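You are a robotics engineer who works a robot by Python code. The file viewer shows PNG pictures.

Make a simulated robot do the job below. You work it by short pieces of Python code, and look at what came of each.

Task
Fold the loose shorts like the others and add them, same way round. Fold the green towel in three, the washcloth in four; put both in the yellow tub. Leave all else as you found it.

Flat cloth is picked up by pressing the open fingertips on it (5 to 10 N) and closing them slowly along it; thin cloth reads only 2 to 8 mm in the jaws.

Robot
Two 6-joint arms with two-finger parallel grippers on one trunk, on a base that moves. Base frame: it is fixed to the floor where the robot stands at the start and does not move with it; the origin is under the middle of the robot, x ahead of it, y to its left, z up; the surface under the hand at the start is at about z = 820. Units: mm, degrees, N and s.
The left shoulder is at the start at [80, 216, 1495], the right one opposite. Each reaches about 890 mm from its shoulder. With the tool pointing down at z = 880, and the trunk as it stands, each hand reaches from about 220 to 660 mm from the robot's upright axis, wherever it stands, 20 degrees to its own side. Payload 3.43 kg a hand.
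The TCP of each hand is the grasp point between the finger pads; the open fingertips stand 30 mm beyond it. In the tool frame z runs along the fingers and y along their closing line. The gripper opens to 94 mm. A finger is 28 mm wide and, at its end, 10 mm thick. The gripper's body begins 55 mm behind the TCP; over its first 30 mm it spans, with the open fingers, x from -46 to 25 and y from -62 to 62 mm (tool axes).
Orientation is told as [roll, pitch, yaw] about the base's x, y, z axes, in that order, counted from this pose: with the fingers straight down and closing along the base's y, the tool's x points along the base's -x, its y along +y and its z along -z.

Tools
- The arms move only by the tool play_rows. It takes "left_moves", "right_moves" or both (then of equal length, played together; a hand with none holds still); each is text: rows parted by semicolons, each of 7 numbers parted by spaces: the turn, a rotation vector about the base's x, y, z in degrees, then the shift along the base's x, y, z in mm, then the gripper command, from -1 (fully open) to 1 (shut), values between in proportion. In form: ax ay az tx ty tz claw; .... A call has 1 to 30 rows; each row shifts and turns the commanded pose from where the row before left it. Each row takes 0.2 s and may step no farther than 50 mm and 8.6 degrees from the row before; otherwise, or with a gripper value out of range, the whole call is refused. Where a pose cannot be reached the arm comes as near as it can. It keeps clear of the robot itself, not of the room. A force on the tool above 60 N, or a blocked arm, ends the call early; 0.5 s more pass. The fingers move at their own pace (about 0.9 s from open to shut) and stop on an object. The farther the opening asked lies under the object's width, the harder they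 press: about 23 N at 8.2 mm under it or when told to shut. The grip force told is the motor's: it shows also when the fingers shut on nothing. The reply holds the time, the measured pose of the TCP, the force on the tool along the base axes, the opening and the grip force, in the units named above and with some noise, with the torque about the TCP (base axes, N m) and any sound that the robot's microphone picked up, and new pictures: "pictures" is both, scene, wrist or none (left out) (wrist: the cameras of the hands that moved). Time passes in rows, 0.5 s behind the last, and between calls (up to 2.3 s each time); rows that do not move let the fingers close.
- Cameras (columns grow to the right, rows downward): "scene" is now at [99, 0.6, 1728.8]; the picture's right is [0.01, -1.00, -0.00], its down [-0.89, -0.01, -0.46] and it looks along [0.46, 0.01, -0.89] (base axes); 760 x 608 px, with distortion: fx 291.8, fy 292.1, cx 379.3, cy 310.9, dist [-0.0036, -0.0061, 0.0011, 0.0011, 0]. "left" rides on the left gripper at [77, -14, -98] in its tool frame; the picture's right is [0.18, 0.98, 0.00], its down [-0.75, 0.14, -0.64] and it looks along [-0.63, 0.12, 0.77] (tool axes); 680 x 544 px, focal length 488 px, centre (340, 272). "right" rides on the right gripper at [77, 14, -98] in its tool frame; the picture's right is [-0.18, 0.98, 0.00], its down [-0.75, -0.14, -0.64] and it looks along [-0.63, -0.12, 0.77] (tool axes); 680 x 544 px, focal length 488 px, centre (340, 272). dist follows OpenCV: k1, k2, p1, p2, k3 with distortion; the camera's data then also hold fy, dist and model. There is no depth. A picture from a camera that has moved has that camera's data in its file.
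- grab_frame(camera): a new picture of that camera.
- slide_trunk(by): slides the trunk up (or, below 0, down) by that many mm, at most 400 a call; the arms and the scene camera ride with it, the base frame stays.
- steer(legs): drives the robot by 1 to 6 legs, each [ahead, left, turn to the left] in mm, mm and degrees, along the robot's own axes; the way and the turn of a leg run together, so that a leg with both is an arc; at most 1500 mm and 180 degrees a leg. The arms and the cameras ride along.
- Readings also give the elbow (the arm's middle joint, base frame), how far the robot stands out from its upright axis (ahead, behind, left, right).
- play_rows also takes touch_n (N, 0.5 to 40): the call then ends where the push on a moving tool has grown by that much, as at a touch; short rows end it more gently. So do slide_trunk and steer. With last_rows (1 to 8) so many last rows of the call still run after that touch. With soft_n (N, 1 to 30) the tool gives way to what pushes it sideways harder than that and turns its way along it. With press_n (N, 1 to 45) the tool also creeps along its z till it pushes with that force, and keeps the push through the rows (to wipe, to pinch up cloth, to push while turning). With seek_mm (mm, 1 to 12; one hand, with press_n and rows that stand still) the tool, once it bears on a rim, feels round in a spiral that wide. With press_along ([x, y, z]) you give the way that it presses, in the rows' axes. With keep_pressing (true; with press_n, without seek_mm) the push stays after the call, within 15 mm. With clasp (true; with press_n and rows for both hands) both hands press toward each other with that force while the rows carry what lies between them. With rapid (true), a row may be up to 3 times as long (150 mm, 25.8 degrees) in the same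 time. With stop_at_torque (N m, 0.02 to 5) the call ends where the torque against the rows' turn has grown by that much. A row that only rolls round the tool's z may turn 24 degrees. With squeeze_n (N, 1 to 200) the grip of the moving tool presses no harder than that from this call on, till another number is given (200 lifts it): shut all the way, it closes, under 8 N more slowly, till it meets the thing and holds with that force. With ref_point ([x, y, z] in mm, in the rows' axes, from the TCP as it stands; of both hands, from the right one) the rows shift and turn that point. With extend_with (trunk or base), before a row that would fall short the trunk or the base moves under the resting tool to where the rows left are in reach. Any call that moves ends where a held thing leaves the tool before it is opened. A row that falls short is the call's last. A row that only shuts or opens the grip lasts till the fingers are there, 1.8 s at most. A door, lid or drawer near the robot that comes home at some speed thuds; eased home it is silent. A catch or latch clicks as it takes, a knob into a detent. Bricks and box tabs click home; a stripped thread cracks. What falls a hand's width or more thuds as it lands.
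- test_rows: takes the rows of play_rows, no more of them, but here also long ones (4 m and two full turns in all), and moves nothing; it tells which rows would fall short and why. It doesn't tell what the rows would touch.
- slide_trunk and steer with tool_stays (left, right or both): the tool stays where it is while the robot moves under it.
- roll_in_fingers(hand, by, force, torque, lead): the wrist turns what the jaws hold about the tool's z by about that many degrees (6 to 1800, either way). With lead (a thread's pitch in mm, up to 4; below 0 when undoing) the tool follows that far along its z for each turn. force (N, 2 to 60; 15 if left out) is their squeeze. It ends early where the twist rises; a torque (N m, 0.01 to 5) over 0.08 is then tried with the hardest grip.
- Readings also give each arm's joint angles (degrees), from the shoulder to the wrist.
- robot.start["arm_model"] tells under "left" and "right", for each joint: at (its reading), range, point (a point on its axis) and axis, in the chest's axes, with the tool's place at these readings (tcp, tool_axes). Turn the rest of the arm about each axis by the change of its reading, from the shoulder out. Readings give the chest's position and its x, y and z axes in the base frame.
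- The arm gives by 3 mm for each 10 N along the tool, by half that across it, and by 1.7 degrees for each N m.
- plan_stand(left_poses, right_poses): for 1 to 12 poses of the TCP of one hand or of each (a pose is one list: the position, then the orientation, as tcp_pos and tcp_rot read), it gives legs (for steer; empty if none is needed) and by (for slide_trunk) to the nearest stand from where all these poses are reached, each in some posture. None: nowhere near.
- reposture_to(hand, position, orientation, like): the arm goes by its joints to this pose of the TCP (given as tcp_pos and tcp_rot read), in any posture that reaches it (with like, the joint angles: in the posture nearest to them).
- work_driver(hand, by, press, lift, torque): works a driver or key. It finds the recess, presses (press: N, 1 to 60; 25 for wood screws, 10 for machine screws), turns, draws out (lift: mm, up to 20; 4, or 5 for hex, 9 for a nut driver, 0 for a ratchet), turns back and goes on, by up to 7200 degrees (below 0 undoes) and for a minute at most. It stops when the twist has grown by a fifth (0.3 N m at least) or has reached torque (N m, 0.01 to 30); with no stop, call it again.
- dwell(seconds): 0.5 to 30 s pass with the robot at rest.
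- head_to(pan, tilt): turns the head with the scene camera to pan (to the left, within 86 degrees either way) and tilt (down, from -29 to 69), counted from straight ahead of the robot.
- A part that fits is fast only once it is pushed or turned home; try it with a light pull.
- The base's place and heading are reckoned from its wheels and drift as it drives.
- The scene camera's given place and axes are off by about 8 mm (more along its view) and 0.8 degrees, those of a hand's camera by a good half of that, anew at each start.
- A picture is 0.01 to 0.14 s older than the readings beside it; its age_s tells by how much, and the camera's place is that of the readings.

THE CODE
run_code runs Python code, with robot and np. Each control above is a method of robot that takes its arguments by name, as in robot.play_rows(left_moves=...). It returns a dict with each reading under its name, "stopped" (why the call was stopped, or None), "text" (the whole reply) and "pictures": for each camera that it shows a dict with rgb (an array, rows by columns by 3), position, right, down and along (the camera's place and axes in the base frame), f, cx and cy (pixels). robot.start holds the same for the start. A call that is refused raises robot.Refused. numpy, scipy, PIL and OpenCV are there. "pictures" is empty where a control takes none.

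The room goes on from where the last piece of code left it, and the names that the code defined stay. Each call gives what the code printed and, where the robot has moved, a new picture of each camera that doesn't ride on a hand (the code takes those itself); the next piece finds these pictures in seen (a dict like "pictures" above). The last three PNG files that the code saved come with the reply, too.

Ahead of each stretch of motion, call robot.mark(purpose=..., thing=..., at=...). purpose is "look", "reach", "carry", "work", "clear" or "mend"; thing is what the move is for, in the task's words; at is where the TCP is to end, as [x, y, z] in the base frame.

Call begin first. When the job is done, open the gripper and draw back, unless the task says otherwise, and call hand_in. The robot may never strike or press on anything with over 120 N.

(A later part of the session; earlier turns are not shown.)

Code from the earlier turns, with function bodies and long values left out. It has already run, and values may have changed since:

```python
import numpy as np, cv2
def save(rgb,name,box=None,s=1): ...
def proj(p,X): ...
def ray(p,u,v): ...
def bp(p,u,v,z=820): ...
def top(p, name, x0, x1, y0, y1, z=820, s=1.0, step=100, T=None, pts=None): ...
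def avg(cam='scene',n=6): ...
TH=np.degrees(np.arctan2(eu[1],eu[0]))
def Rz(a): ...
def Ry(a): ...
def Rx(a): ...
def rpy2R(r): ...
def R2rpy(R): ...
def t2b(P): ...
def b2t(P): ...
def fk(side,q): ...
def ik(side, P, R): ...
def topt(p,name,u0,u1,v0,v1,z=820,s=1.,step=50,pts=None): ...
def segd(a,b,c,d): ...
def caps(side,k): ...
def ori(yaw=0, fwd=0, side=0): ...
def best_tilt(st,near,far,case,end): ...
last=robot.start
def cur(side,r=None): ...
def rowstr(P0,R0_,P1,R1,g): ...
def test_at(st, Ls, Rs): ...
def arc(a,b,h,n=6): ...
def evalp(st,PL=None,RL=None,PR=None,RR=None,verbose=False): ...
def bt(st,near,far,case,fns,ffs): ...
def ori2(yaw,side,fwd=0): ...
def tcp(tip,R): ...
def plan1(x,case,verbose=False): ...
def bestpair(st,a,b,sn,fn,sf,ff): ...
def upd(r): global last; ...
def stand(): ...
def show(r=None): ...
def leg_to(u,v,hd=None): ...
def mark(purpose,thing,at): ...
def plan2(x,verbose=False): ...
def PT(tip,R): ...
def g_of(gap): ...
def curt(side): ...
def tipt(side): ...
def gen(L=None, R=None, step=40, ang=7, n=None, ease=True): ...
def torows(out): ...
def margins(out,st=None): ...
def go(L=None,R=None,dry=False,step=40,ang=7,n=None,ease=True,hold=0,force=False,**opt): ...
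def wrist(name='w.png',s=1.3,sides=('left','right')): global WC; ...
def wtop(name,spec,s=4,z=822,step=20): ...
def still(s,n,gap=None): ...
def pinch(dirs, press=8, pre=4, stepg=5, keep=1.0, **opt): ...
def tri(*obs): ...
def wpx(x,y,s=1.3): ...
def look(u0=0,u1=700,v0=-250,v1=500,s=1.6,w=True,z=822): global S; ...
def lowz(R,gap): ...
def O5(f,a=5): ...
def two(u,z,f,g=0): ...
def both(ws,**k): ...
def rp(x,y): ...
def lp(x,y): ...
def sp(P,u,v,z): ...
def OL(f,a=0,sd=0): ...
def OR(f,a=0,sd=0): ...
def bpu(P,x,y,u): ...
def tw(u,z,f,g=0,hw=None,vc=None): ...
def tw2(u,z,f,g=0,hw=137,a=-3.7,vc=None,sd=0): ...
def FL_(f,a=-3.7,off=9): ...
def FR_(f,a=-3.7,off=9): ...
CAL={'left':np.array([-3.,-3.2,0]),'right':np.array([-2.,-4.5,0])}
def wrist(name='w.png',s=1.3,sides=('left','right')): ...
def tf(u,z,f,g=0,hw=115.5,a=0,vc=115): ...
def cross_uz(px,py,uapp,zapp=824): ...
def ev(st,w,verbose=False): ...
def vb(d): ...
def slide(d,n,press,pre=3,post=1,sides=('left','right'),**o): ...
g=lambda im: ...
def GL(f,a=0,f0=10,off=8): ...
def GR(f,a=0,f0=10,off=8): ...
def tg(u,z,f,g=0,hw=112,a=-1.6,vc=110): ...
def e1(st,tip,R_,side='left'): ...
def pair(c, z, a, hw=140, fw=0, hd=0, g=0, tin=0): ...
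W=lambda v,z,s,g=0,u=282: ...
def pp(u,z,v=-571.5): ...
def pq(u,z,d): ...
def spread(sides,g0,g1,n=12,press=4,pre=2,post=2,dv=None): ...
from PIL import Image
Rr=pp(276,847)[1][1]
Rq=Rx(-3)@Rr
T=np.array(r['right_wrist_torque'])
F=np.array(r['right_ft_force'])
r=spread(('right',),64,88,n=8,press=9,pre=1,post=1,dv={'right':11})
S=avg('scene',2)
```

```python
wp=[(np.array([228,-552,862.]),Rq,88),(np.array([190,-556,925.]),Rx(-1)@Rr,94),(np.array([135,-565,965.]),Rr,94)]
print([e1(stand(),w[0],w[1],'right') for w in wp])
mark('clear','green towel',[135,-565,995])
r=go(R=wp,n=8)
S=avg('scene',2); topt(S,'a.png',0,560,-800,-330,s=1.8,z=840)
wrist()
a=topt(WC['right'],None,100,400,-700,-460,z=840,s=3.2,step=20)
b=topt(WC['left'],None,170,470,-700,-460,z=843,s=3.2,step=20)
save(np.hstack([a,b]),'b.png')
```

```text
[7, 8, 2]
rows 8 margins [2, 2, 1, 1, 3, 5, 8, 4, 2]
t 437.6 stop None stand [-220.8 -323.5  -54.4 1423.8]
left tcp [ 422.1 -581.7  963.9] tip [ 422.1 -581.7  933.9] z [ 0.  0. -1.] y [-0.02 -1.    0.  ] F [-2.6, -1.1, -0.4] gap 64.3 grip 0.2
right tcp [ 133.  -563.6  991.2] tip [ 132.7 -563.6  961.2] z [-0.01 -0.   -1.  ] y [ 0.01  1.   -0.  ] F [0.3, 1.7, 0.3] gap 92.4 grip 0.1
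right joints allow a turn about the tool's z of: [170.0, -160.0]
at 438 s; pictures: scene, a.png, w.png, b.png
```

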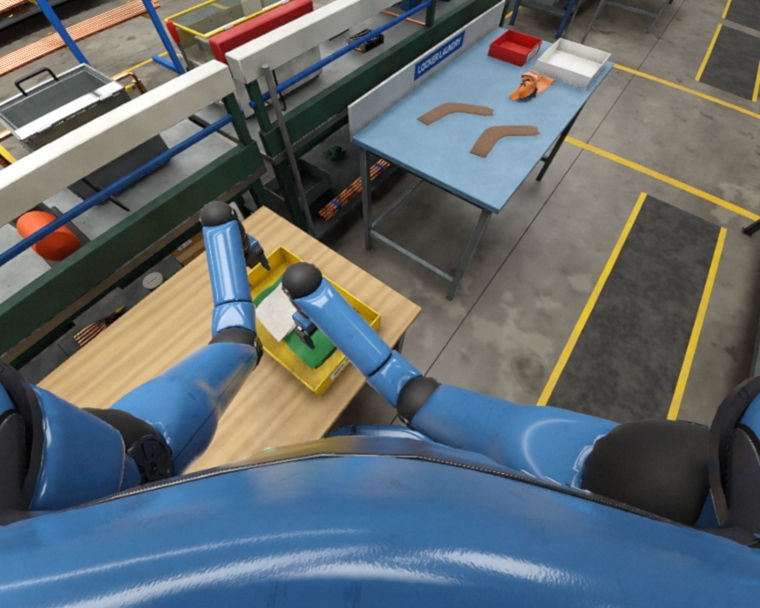

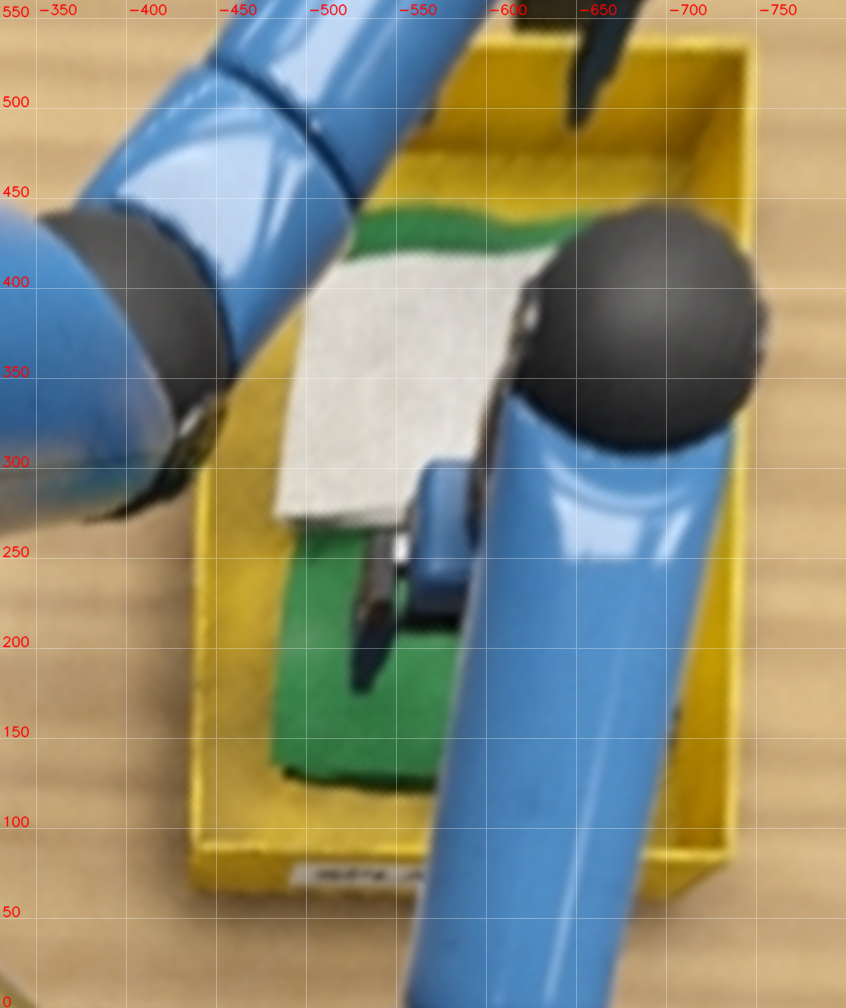

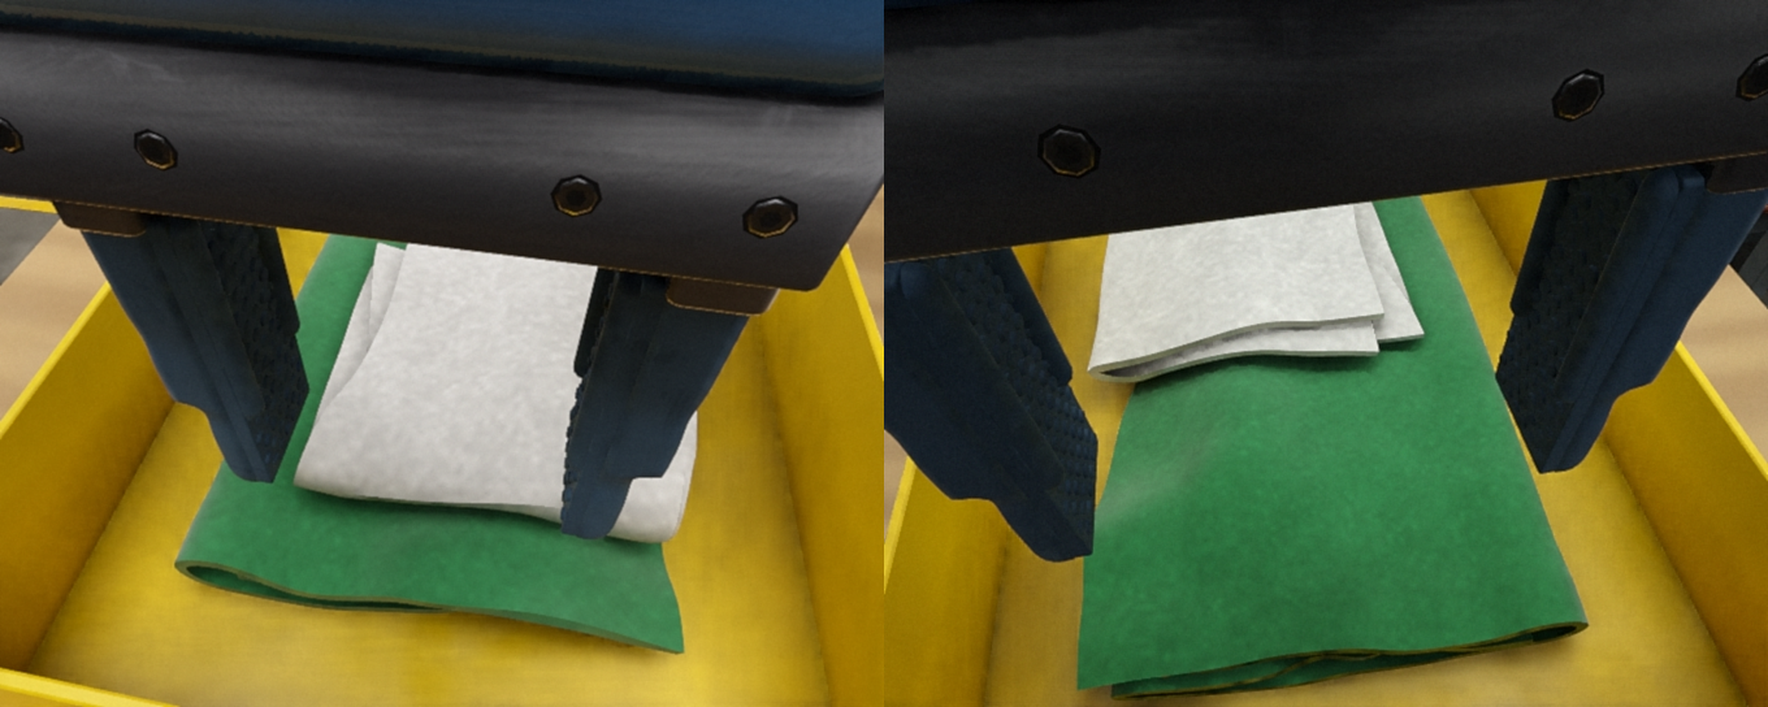

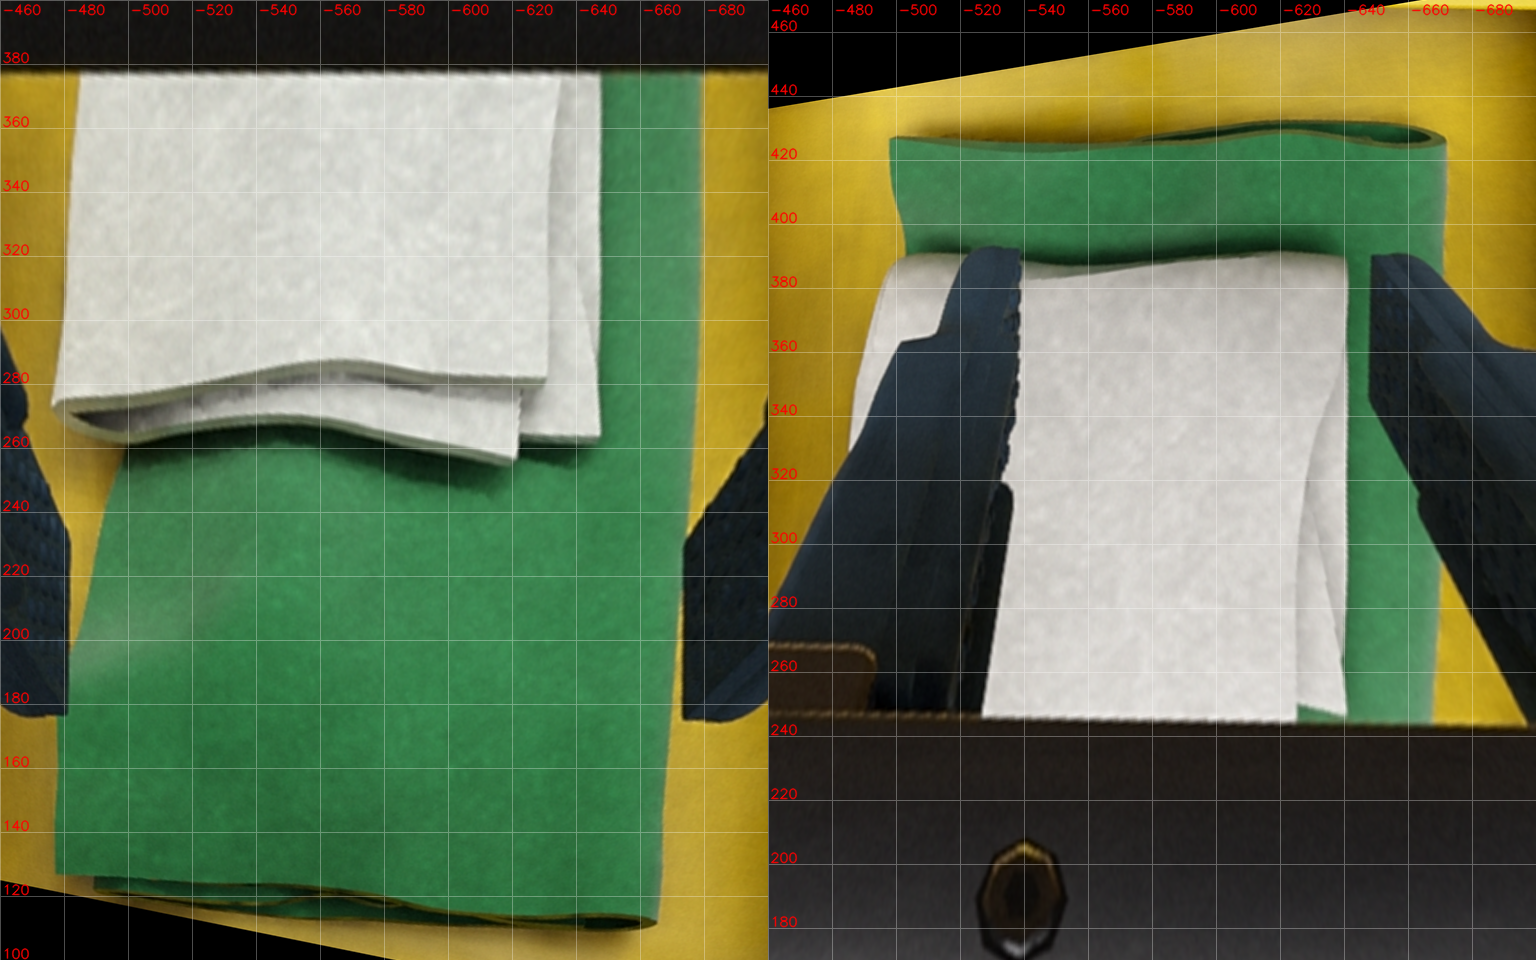

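```python
import cv2
L=avg('left',6); Rm=avg('right',6)
for c,q in (('left',L),('right',Rm)): q['position']=np.array(q['position'])+cur(c)[1]@CAL[c]
Image.fromarray(g(L['rgb'][::-1,::-1])[170:520,110:600]).resize((1715,1225),Image.LANCZOS).save('c.png')
```

```text
at 438 s; pictures: c.png
```

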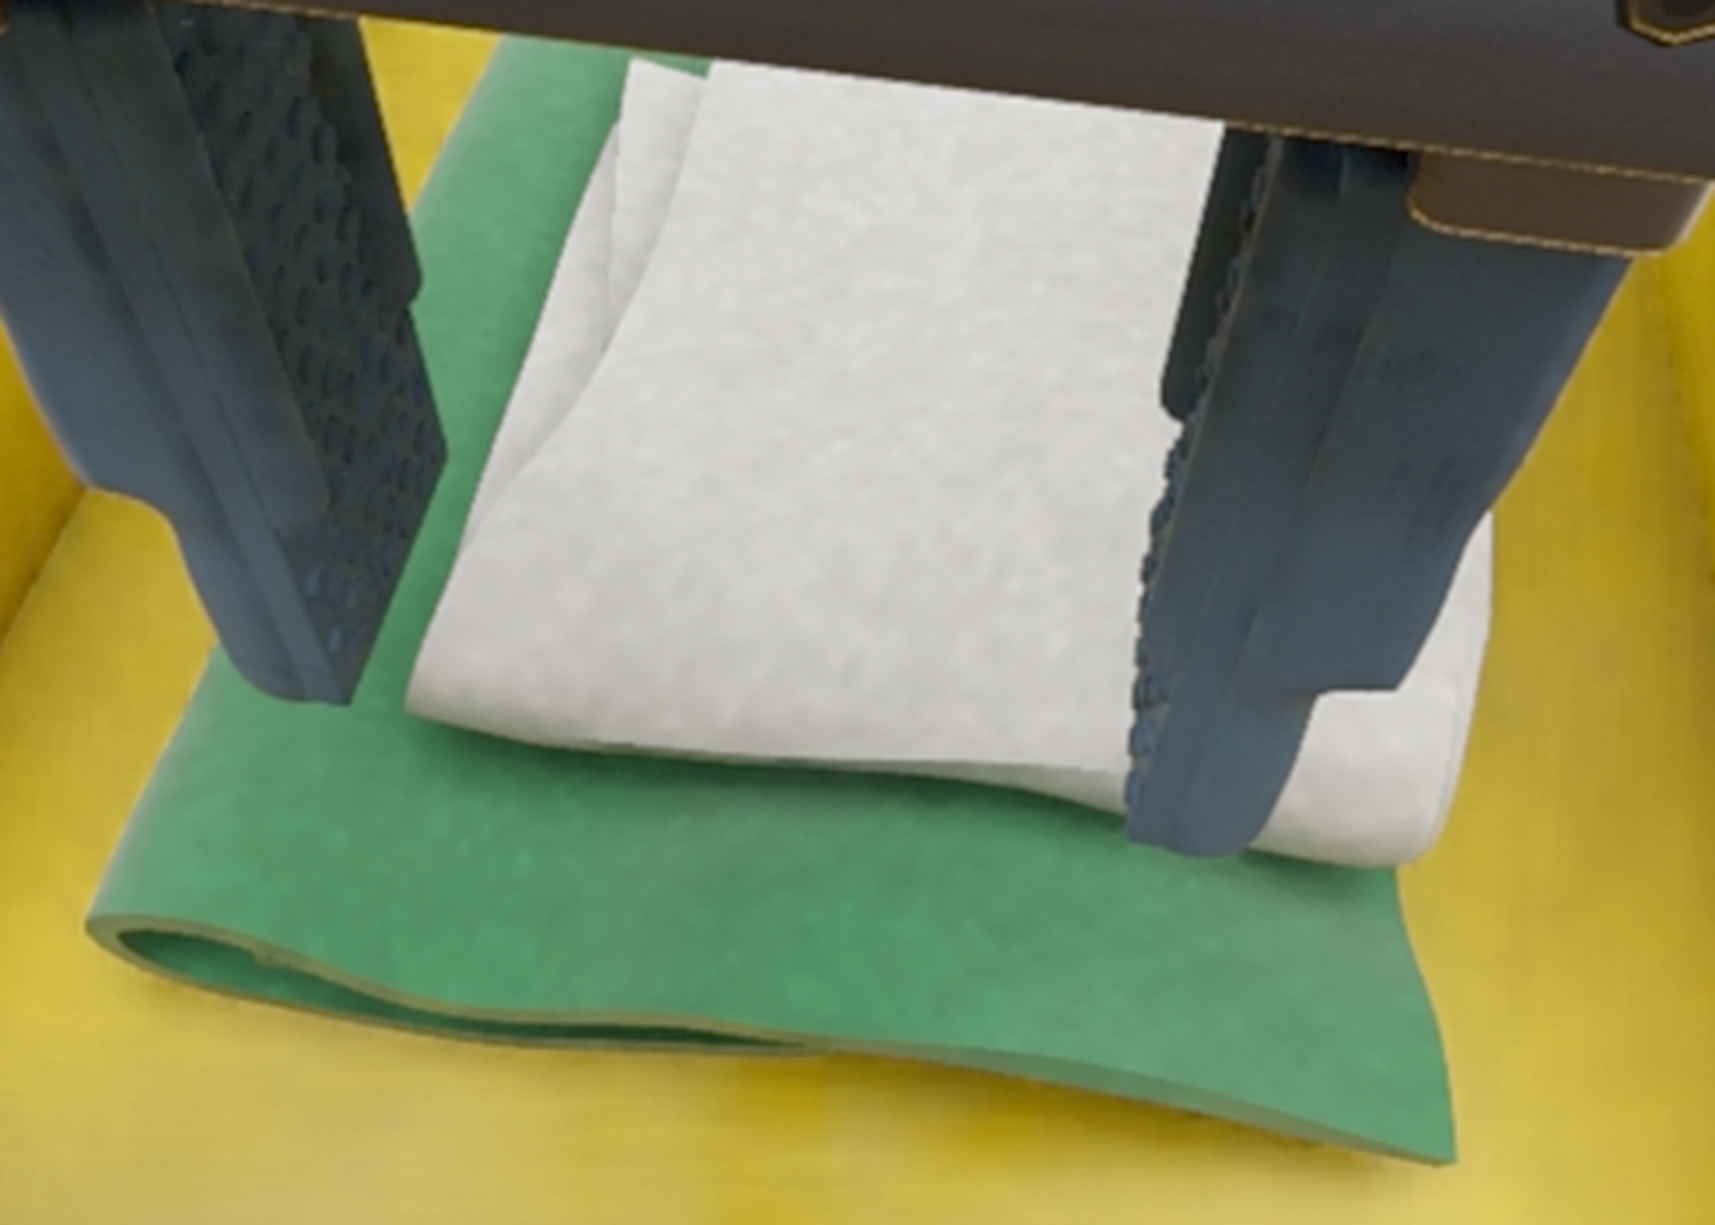

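```python
from scipy.ndimage import gaussian_filter as gf
def hp(p,z,u0,u1,v0,v1,dv=0):
    im=topt(p,None,u0,u1,v0+dv,v1+dv,z=z,s=2,step=0).astype(float).mean(2)
    return gf(im,(2.0,1.5))-gf(im,7)
u0,u1,v0,v1=250,400,-680,-470
zs=np.arange(828,885,1.)
best=None
for dv in np.arange(-8,9,1):
    C=[]
    for z in zs:
        a=np.clip(hp(L,z,u0,u1,v0,v1),-4,4); b=np.clip(hp(Rm,z,u0,u1,v0,v1,dv),-4,4)
        w=14
        C.append(gf(a*b,w)/np.sqrt(gf(a*a,w)*gf(b*b,w)+1e-9))
    C=np.array(C); sc=C.max(0)[60:220,150:290].mean()
    print(dv,round(sc,3),end='; ')
    if best is None or sc>best[0]: best=(sc,dv,C)
sc,dv,C=best
Z=zs[C.argmax(0)]; Q=C.max(0)
print('\n     '+' '.join('%8d'%v for v in range(-530,-671,-15)))
for u in range(385,264,-15):
    print(u,' '.join('%4.0f/%.1f'%(Z[int((u1-u)*2),int((v1-v)*2)],Q[int((u1-u)*2),int((v1-v)*2)]) for v in range(-530,-671,-15)))
```

```text
-8 0.225; -7 0.254; -6 0.274; -5 0.302; -4 0.365; -3 0.39; -2 0.364; -1 0.305; 0 0.257; 1 0.237; 2 0.236; 3 0.241; 4 0.24; 5 0.241; 6 0.241; 7 0.247; 8 0.251; 
         -530     -545     -560     -575     -590     -605     -620     -635     -650     -665
385  844/0.2  837/0.6  837/0.8  836/0.7  835/0.7  834/0.8  834/0.8  834/0.7  877/0.2  829/0.3
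370  851/0.2  838/0.3  837/0.5  837/0.4  835/0.4  834/0.3  833/0.4  834/0.3  854/0.2  870/0.2
355  868/0.2  834/0.1  880/0.2  862/0.2  844/0.2  843/0.2  857/0.2  847/0.2  866/0.2  865/0.3
340  874/0.2  830/0.2  833/0.3  846/0.2  865/0.3  864/0.4  859/0.6  861/0.5  866/0.2  847/0.2
325  830/0.2  871/0.2  871/0.3  866/0.4  864/0.6  865/0.6  858/0.7  858/0.6  849/0.3  857/0.3
310  833/0.3  847/0.3  836/0.3  865/0.4  864/0.8  864/0.8  851/0.6  833/0.7  830/0.4  844/0.3
295  840/0.2  860/0.2  870/0.3  866/0.4  864/0.8  864/0.8  864/0.5  832/0.6  835/0.5  881/0.3
280  880/0.2  862/0.4  862/0.6  862/0.5  860/0.3  860/0.3  864/0.5  854/0.5  838/0.5  867/0.1
265  860/0.3  862/0.6  862/0.7  862/0.7  861/0.7  861/0.7  861/0.3  851/0.4  837/0.3  828/0.2
at 438 s; pictures: none, as the robot has not moved
```

```python
Rl=pp(276,847)[0][1]
for p in ([400,-500,960],[380,-420,965],[340,-330,970],[300,-300,960]):
    print('L',p,[e1(stand(),p,Rz(a)@Rl,'left') for a in (0,20,40,60)])
for p in ([100,-620,955],[60,-680,950],[20,-720,950],[0,-760,945]):
    print('R',p,[e1(stand(),p,Rz(a)@Rr,'right') for a in (0,20,40)])
```

```text
L [400, -500, 960] [0, 0, 0, 0]
L [380, -420, 965] [-4, -4, -4, -4]
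L [340, -330, 970] [-8, -8, -8, -8]
L [300, -300, 960] [-7, -7, -7, -7]
R [100, -620, 955] [1, 1, 1]
R [60, -680, 950] [1, 1, 1]
R [20, -720, 950] [-1, -1, -1]
R [0, -760, 945] [0, 0, 0]
at 438 s; pictures: none, as the robot has not moved
```

```python
def lean(fw,hd): return Rz(hd)@Ry(-fw)@Rz(-hd)
Lw=[(np.array([415,-530,975.]),lean(10,-50)@Rl,94),(np.array([365,-330,1000.]),lean(22,-35)@Rz(15)@Rl,94)]
Rw=[(np.array([105,-620,985.]),lean(10,-50)@Rr,94),(np.array([-10,-770,1000.]),lean(22,-60)@Rr,94)]
print([e1(stand(),w[0],w[1],'left') for w in Lw],[e1(stand(),w[0],w[1],'right') for w in Rw])
mark('clear','green towel and washcloth',[355,-323,1028])
r=go(L=Lw,R=Rw,n=10)
S=avg('scene',4); topt(S,'a.png',0,560,-800,-330,s=1.8,z=840)
wrist()
```

```text
[7, 8] [3, 10]
rows 10 margins [2, 1, 2, 3, 3, 3, 4, 5, 7, 7, 8]
t 440.8 stop None stand [-220.8 -323.5  -54.4 1423.8]
left tcp [ 355.6 -323.1 1027.3] tip [ 365.  -329.5  999.5] z [ 0.31 -0.21 -0.93] y [ 0.2  -0.94  0.28] F [-1.0, -1.3, -0.4] gap 94.1 grip 0.0
right tcp [ -14.3 -760.2 1027.9] tip [  -8.6 -769.9 1000.1] z [ 0.19 -0.32 -0.93] y [ 0.05  0.95 -0.32] F [-0.7, 0.1, 0.6] gap 92.4 grip 0.0
left joints allow a turn about the tool's z of: [10.0, -330.0]
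right joints allow a turn about the tool's z of: [200.0, -130.0]
at 441 s; pictures: scene, a.png, w.png
```

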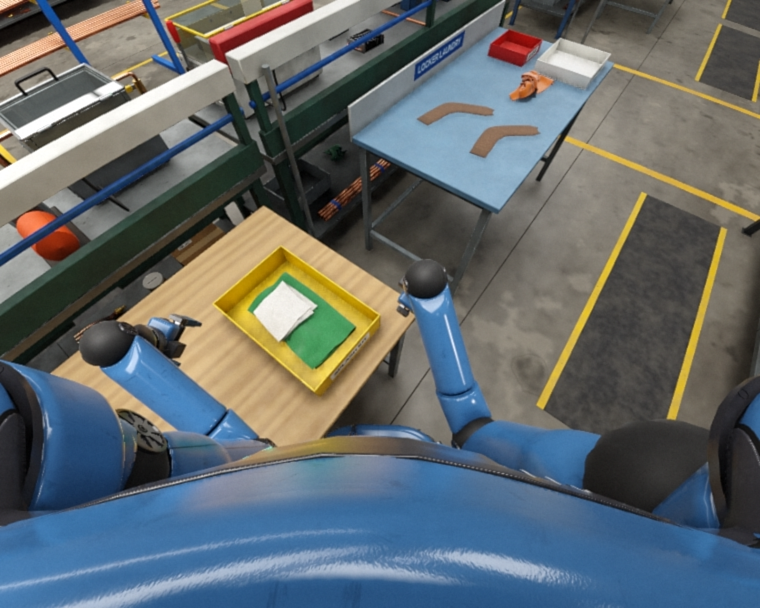

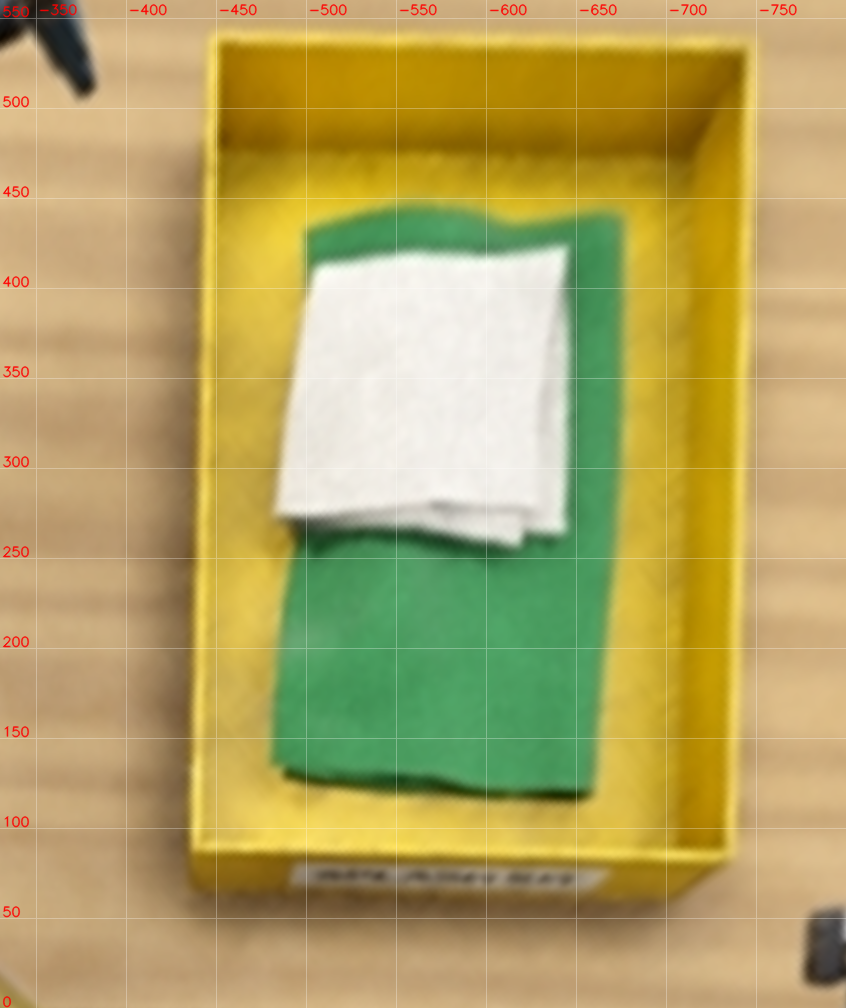

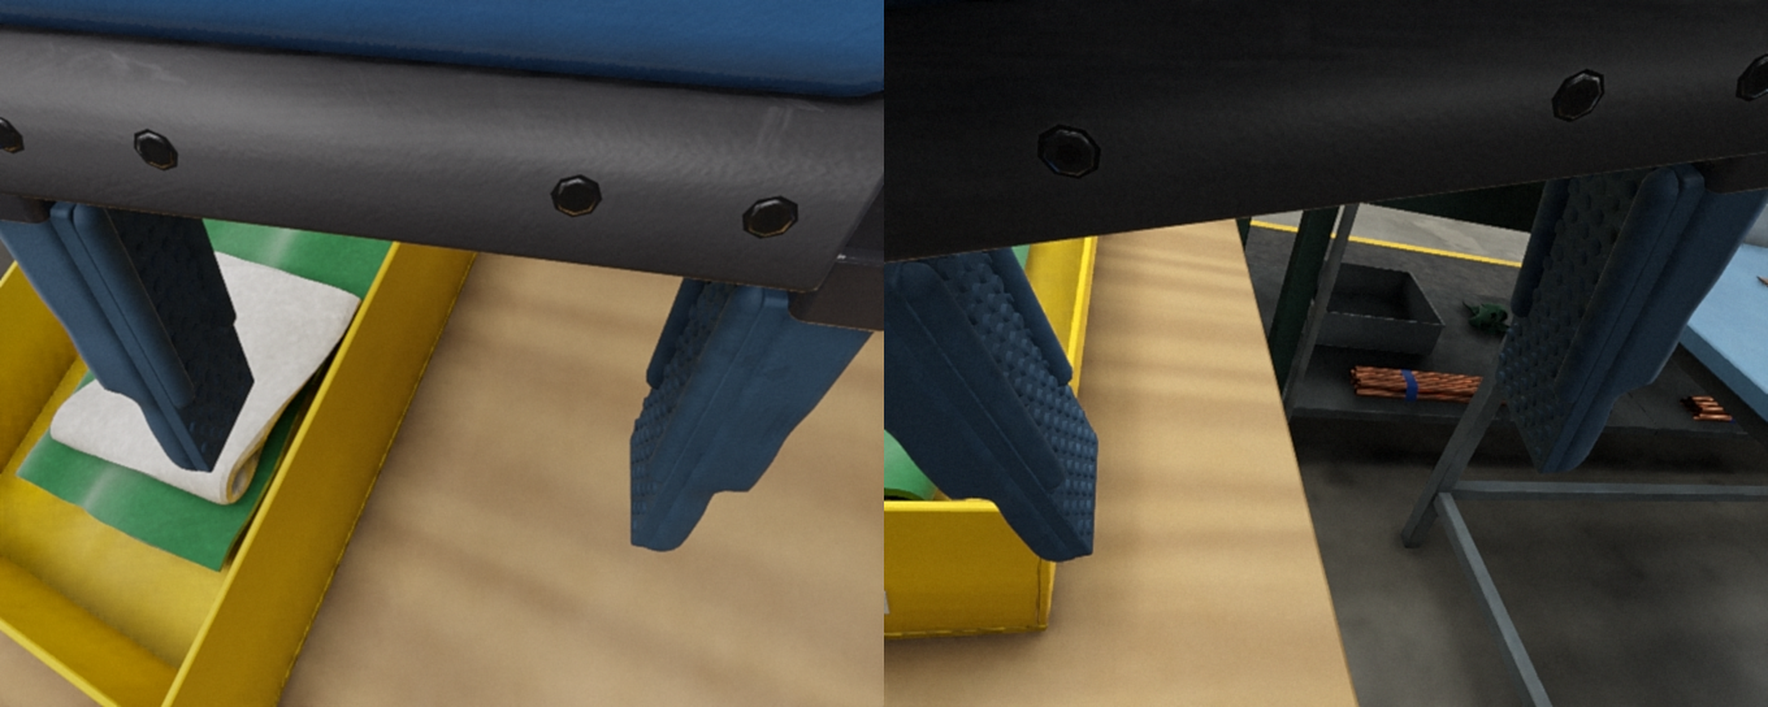

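```python
L=avg('left',6)
Image.fromarray(g(L['rgb'][::-1,::-1])[160:480,0:340]).resize((1360,1280),Image.LANCZOS).save('c.png')
robot.mark(purpose='look',thing='stack of shorts',at=[float(x) for x in last['left_tcp_pos']])
r=upd(robot.head_to(pan=86,tilt=45))
S=avg('scene',4)
topt(S,'a.png',-50,800,-850,1200,s=0.9,z=822,step=100)
S0=robot.start['pictures']['scene']
topt(S0,'b.png',-50,800,-850,1200,s=0.9,z=822,step=100);
```

```text
at 443 s; pictures: scene, c.png, a.png, b.png
```

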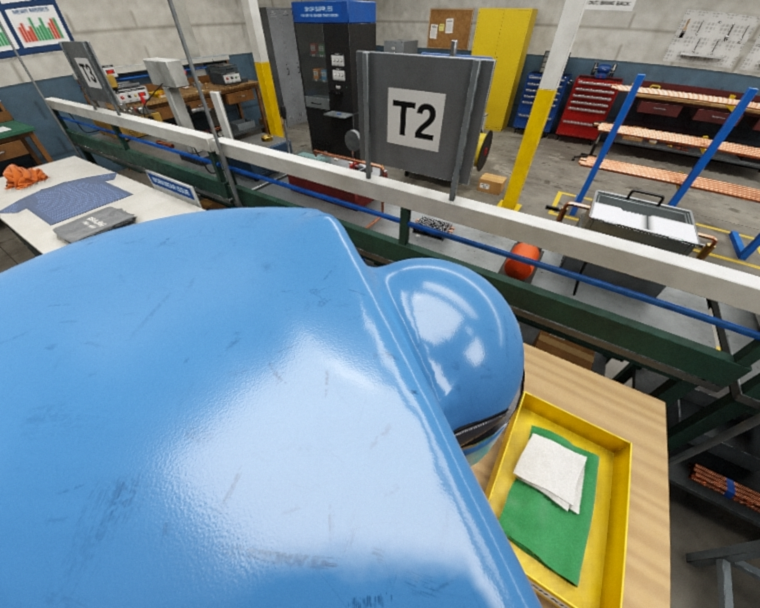

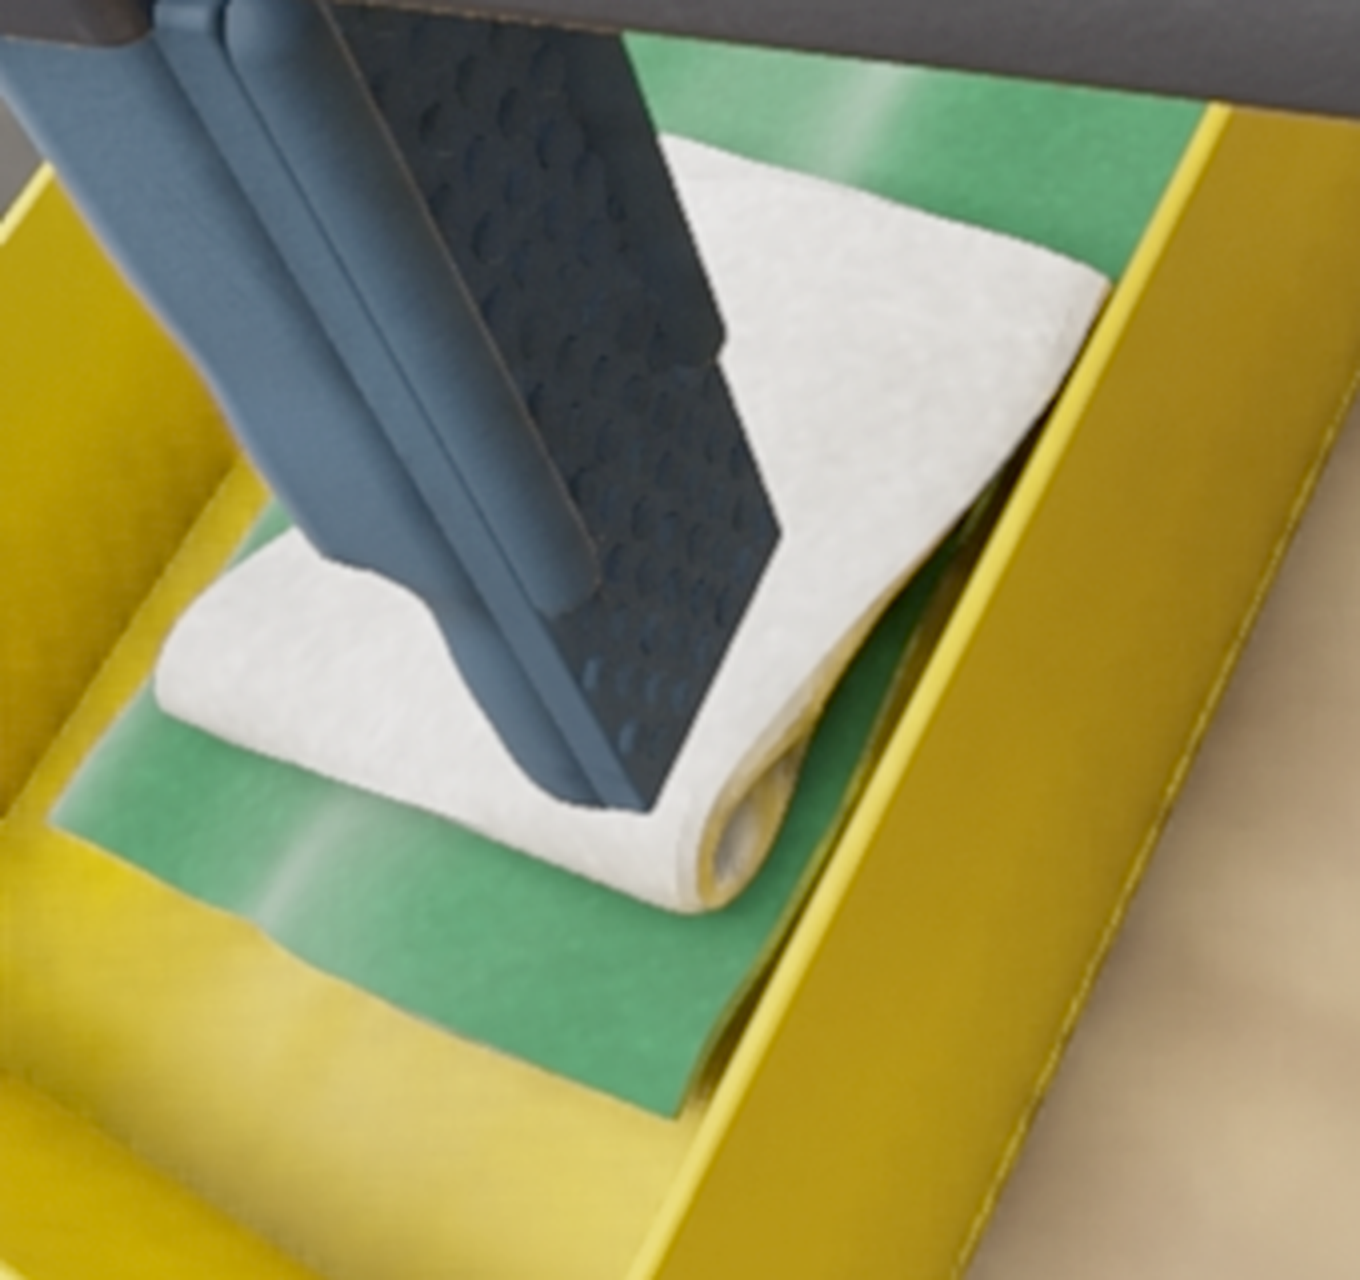

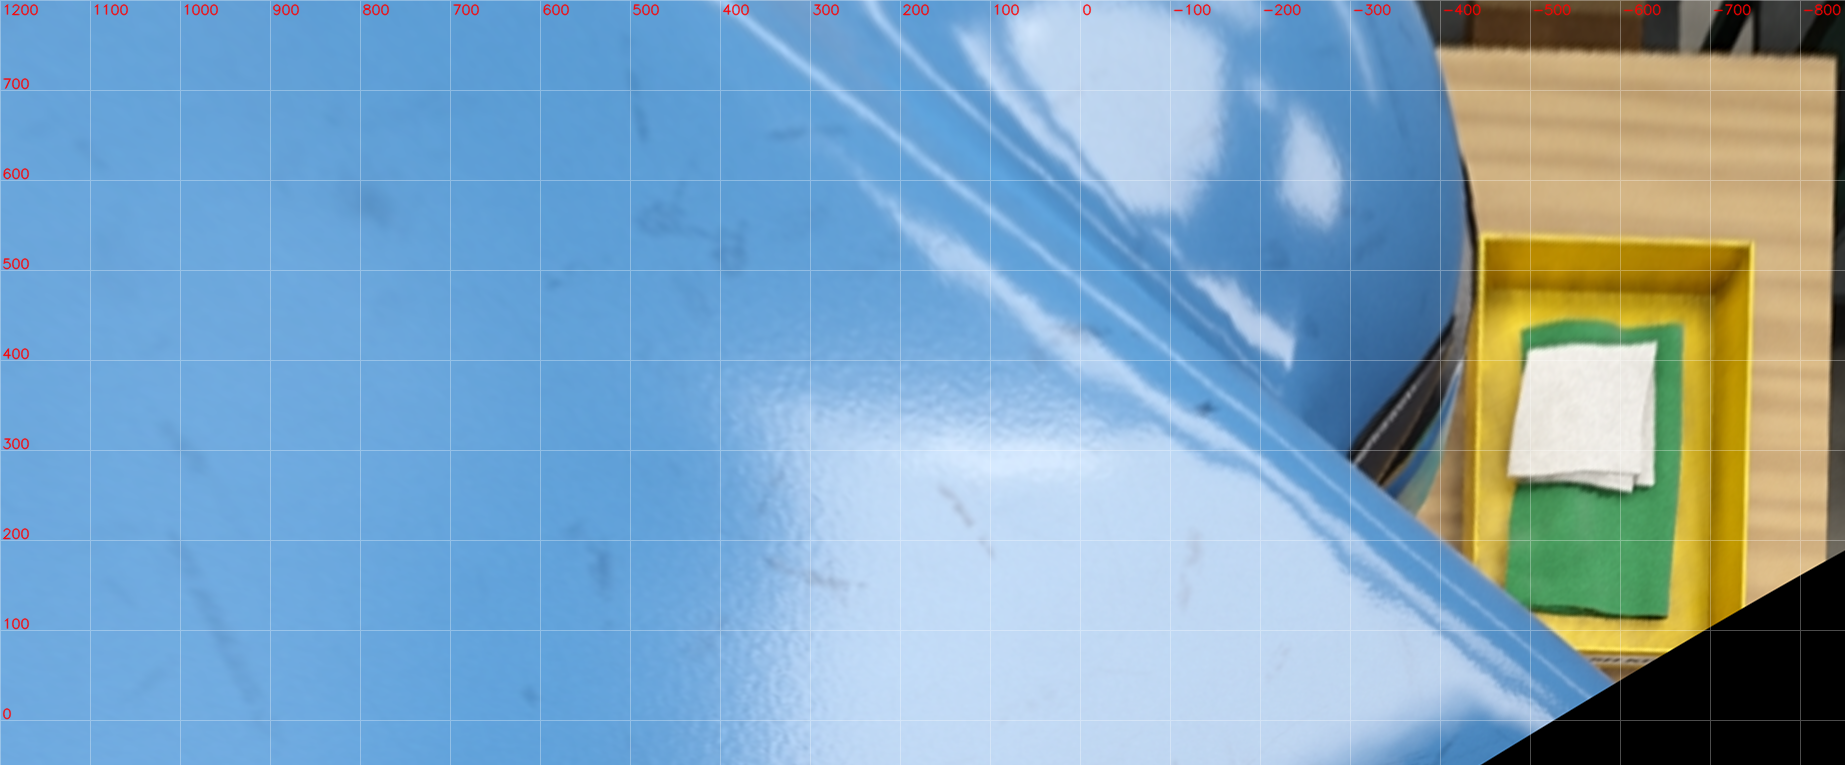

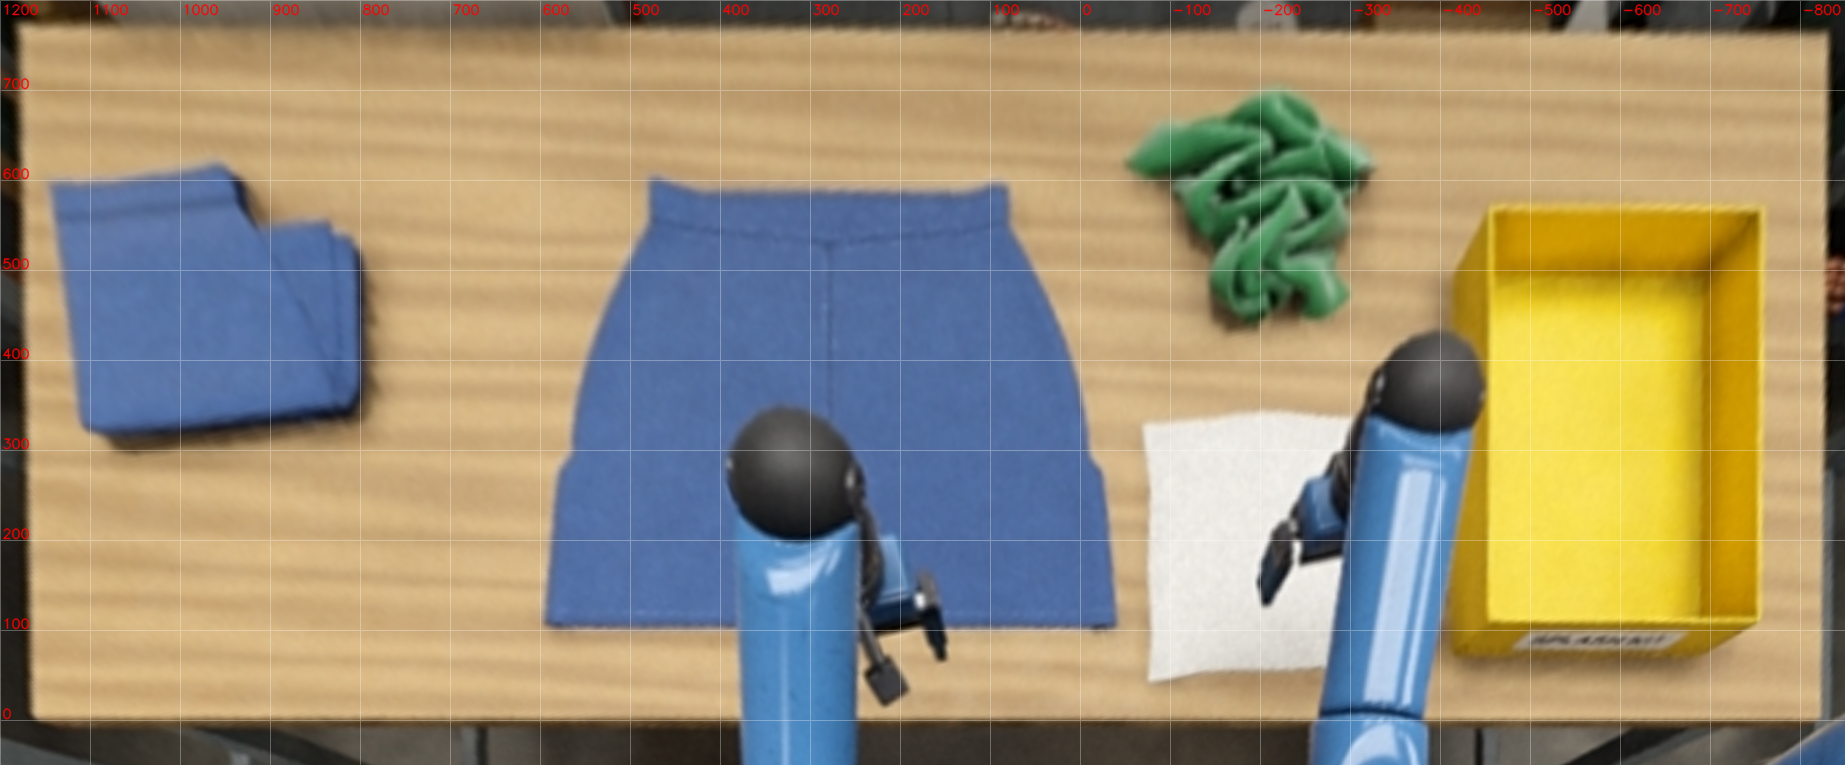

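```python
leg=leg_to(-420,-150,22); print(leg)
```

```text
[-258.4, 119.7, 76.43]
at 443 s; pictures: none, as the robot has not moved
```

```python
mark('clear','table',[175,50,1028])
r=upd(robot.steer(legs=[leg_to(-370,-170,20)])); show()
r=upd(robot.head_to(pan=15,tilt=40))
S=avg('scene',6)
topt(S,'a.png',-50,800,-850,1200,s=0.9,z=822,step=100)
uv=proj(S,t2b(np.array([[450,950,850.]])))[0]; print(uv)
x,y=int(uv[0]),int(uv[1])
Image.fromarray(g(S['rgb'])[max(0,y-50):y+50,max(0,x-70):x+70]).resize((1260,900),Image.LANCZOS).save('c.png')
```

```text
t 446.6 stop None stand [-370.2 -166.1   21.3 1423.8]
left tcp [-225.6  387.7 1027.2] tip [-217.   395.1  999.4] z [ 0.28  0.25 -0.93] y [ 0.96 -0.04  0.28] F [0.2, -1.3, -0.4] gap 94.1 grip 0.1
right tcp [ 103.8  -81.6 1027.6] tip [114.7 -78.4 999.8] z [ 0.36  0.1  -0.93] y [-0.9   0.29 -0.32] F [-1.9, -0.7, 1.9] gap 92.4 grip 0.1
[294.74822913 284.76660643]
at 448 s; pictures: scene, a.png, c.png
```

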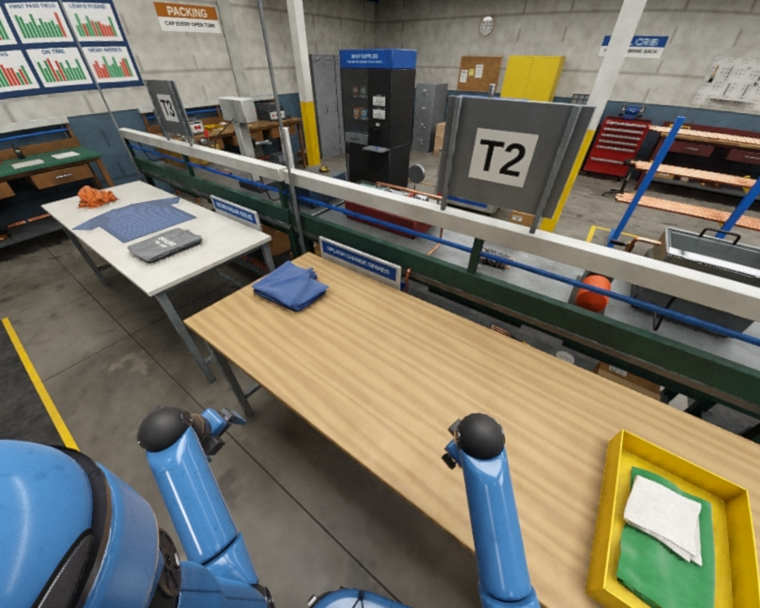

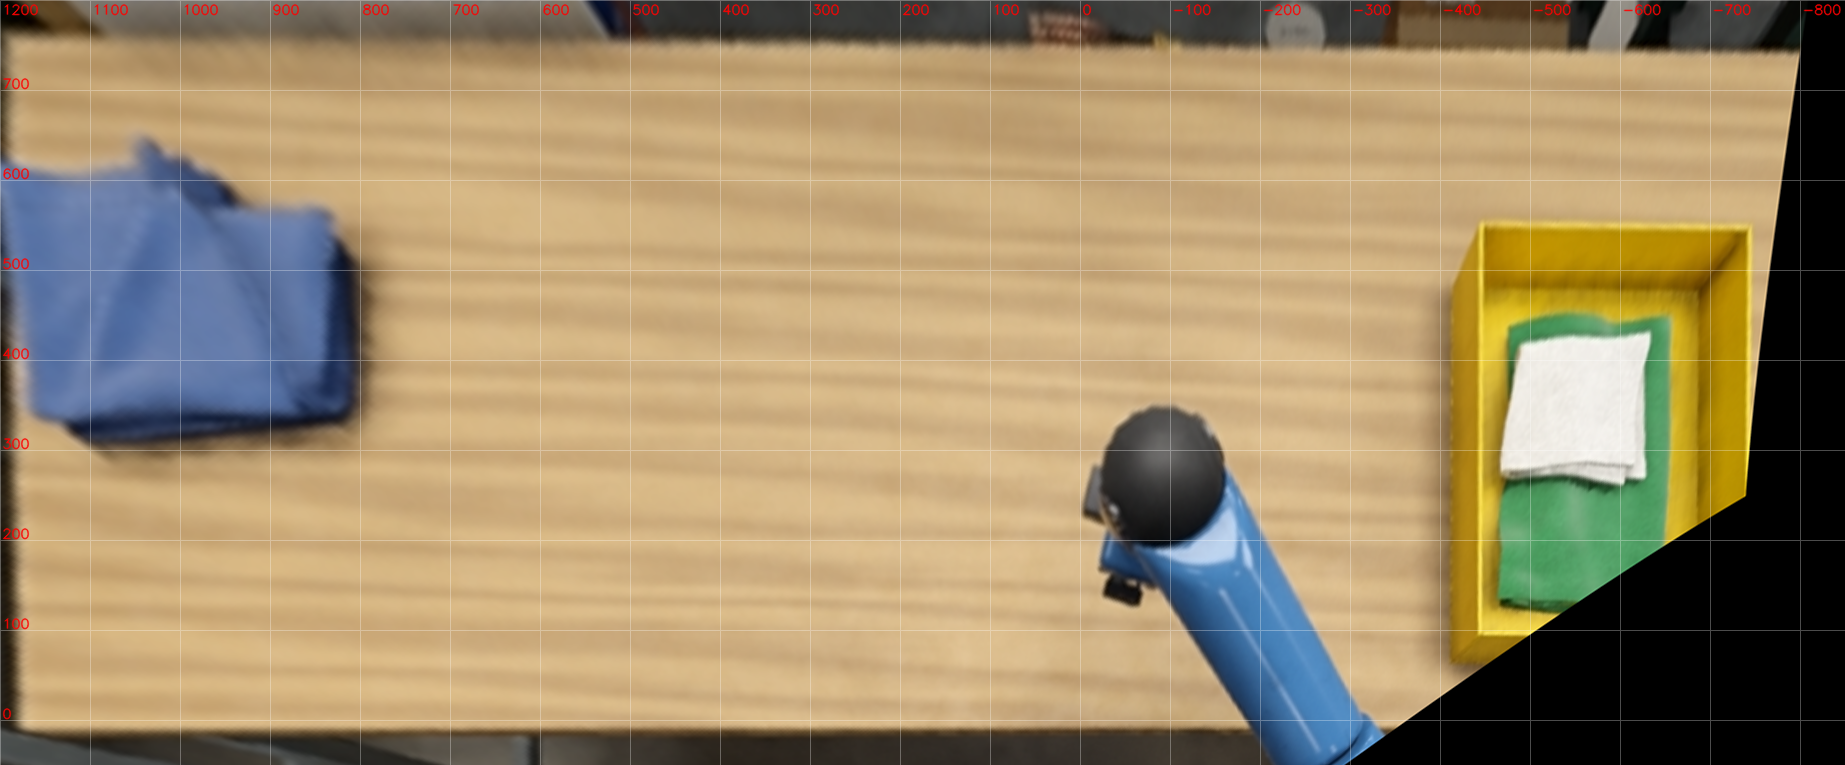

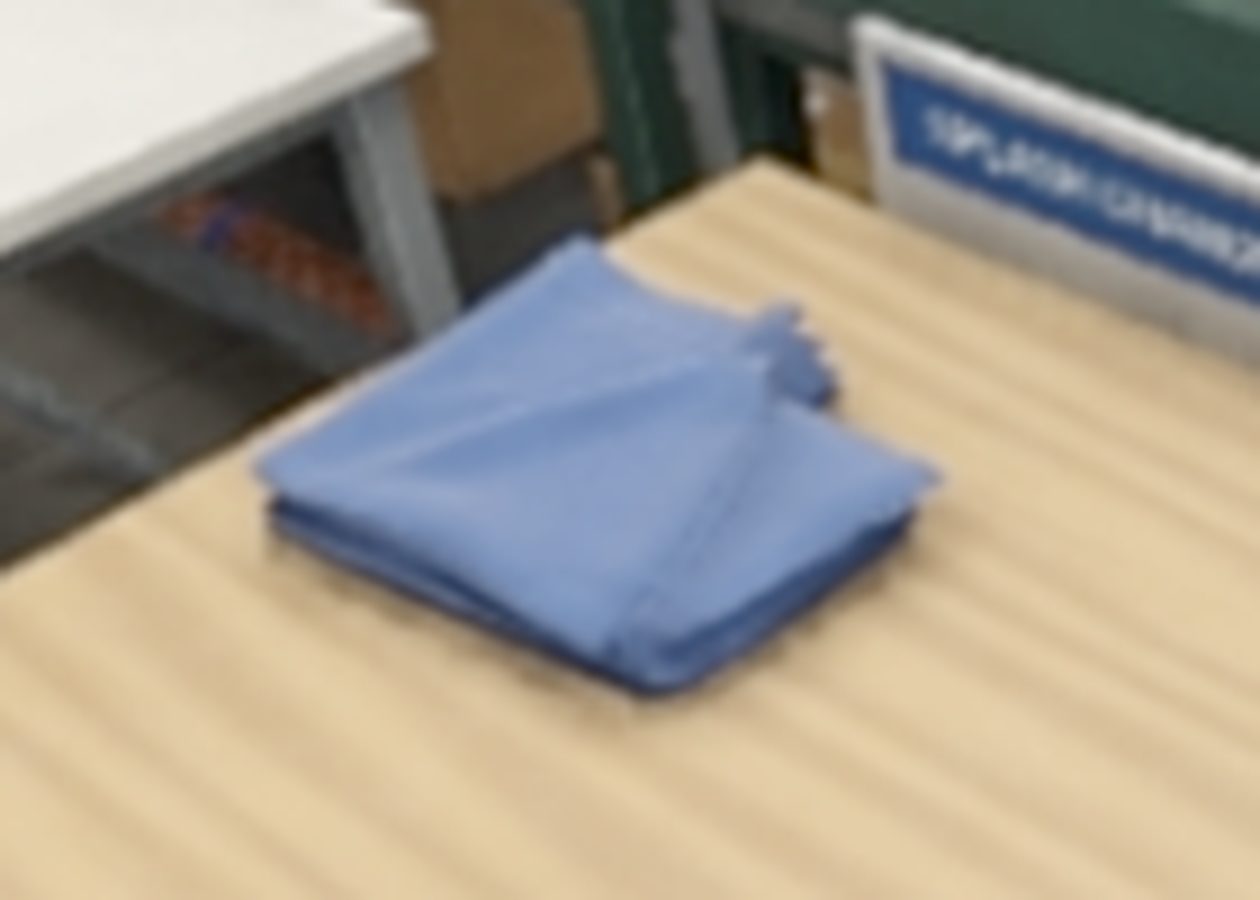

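Request:
hand_in()

```text
Handed in.
```

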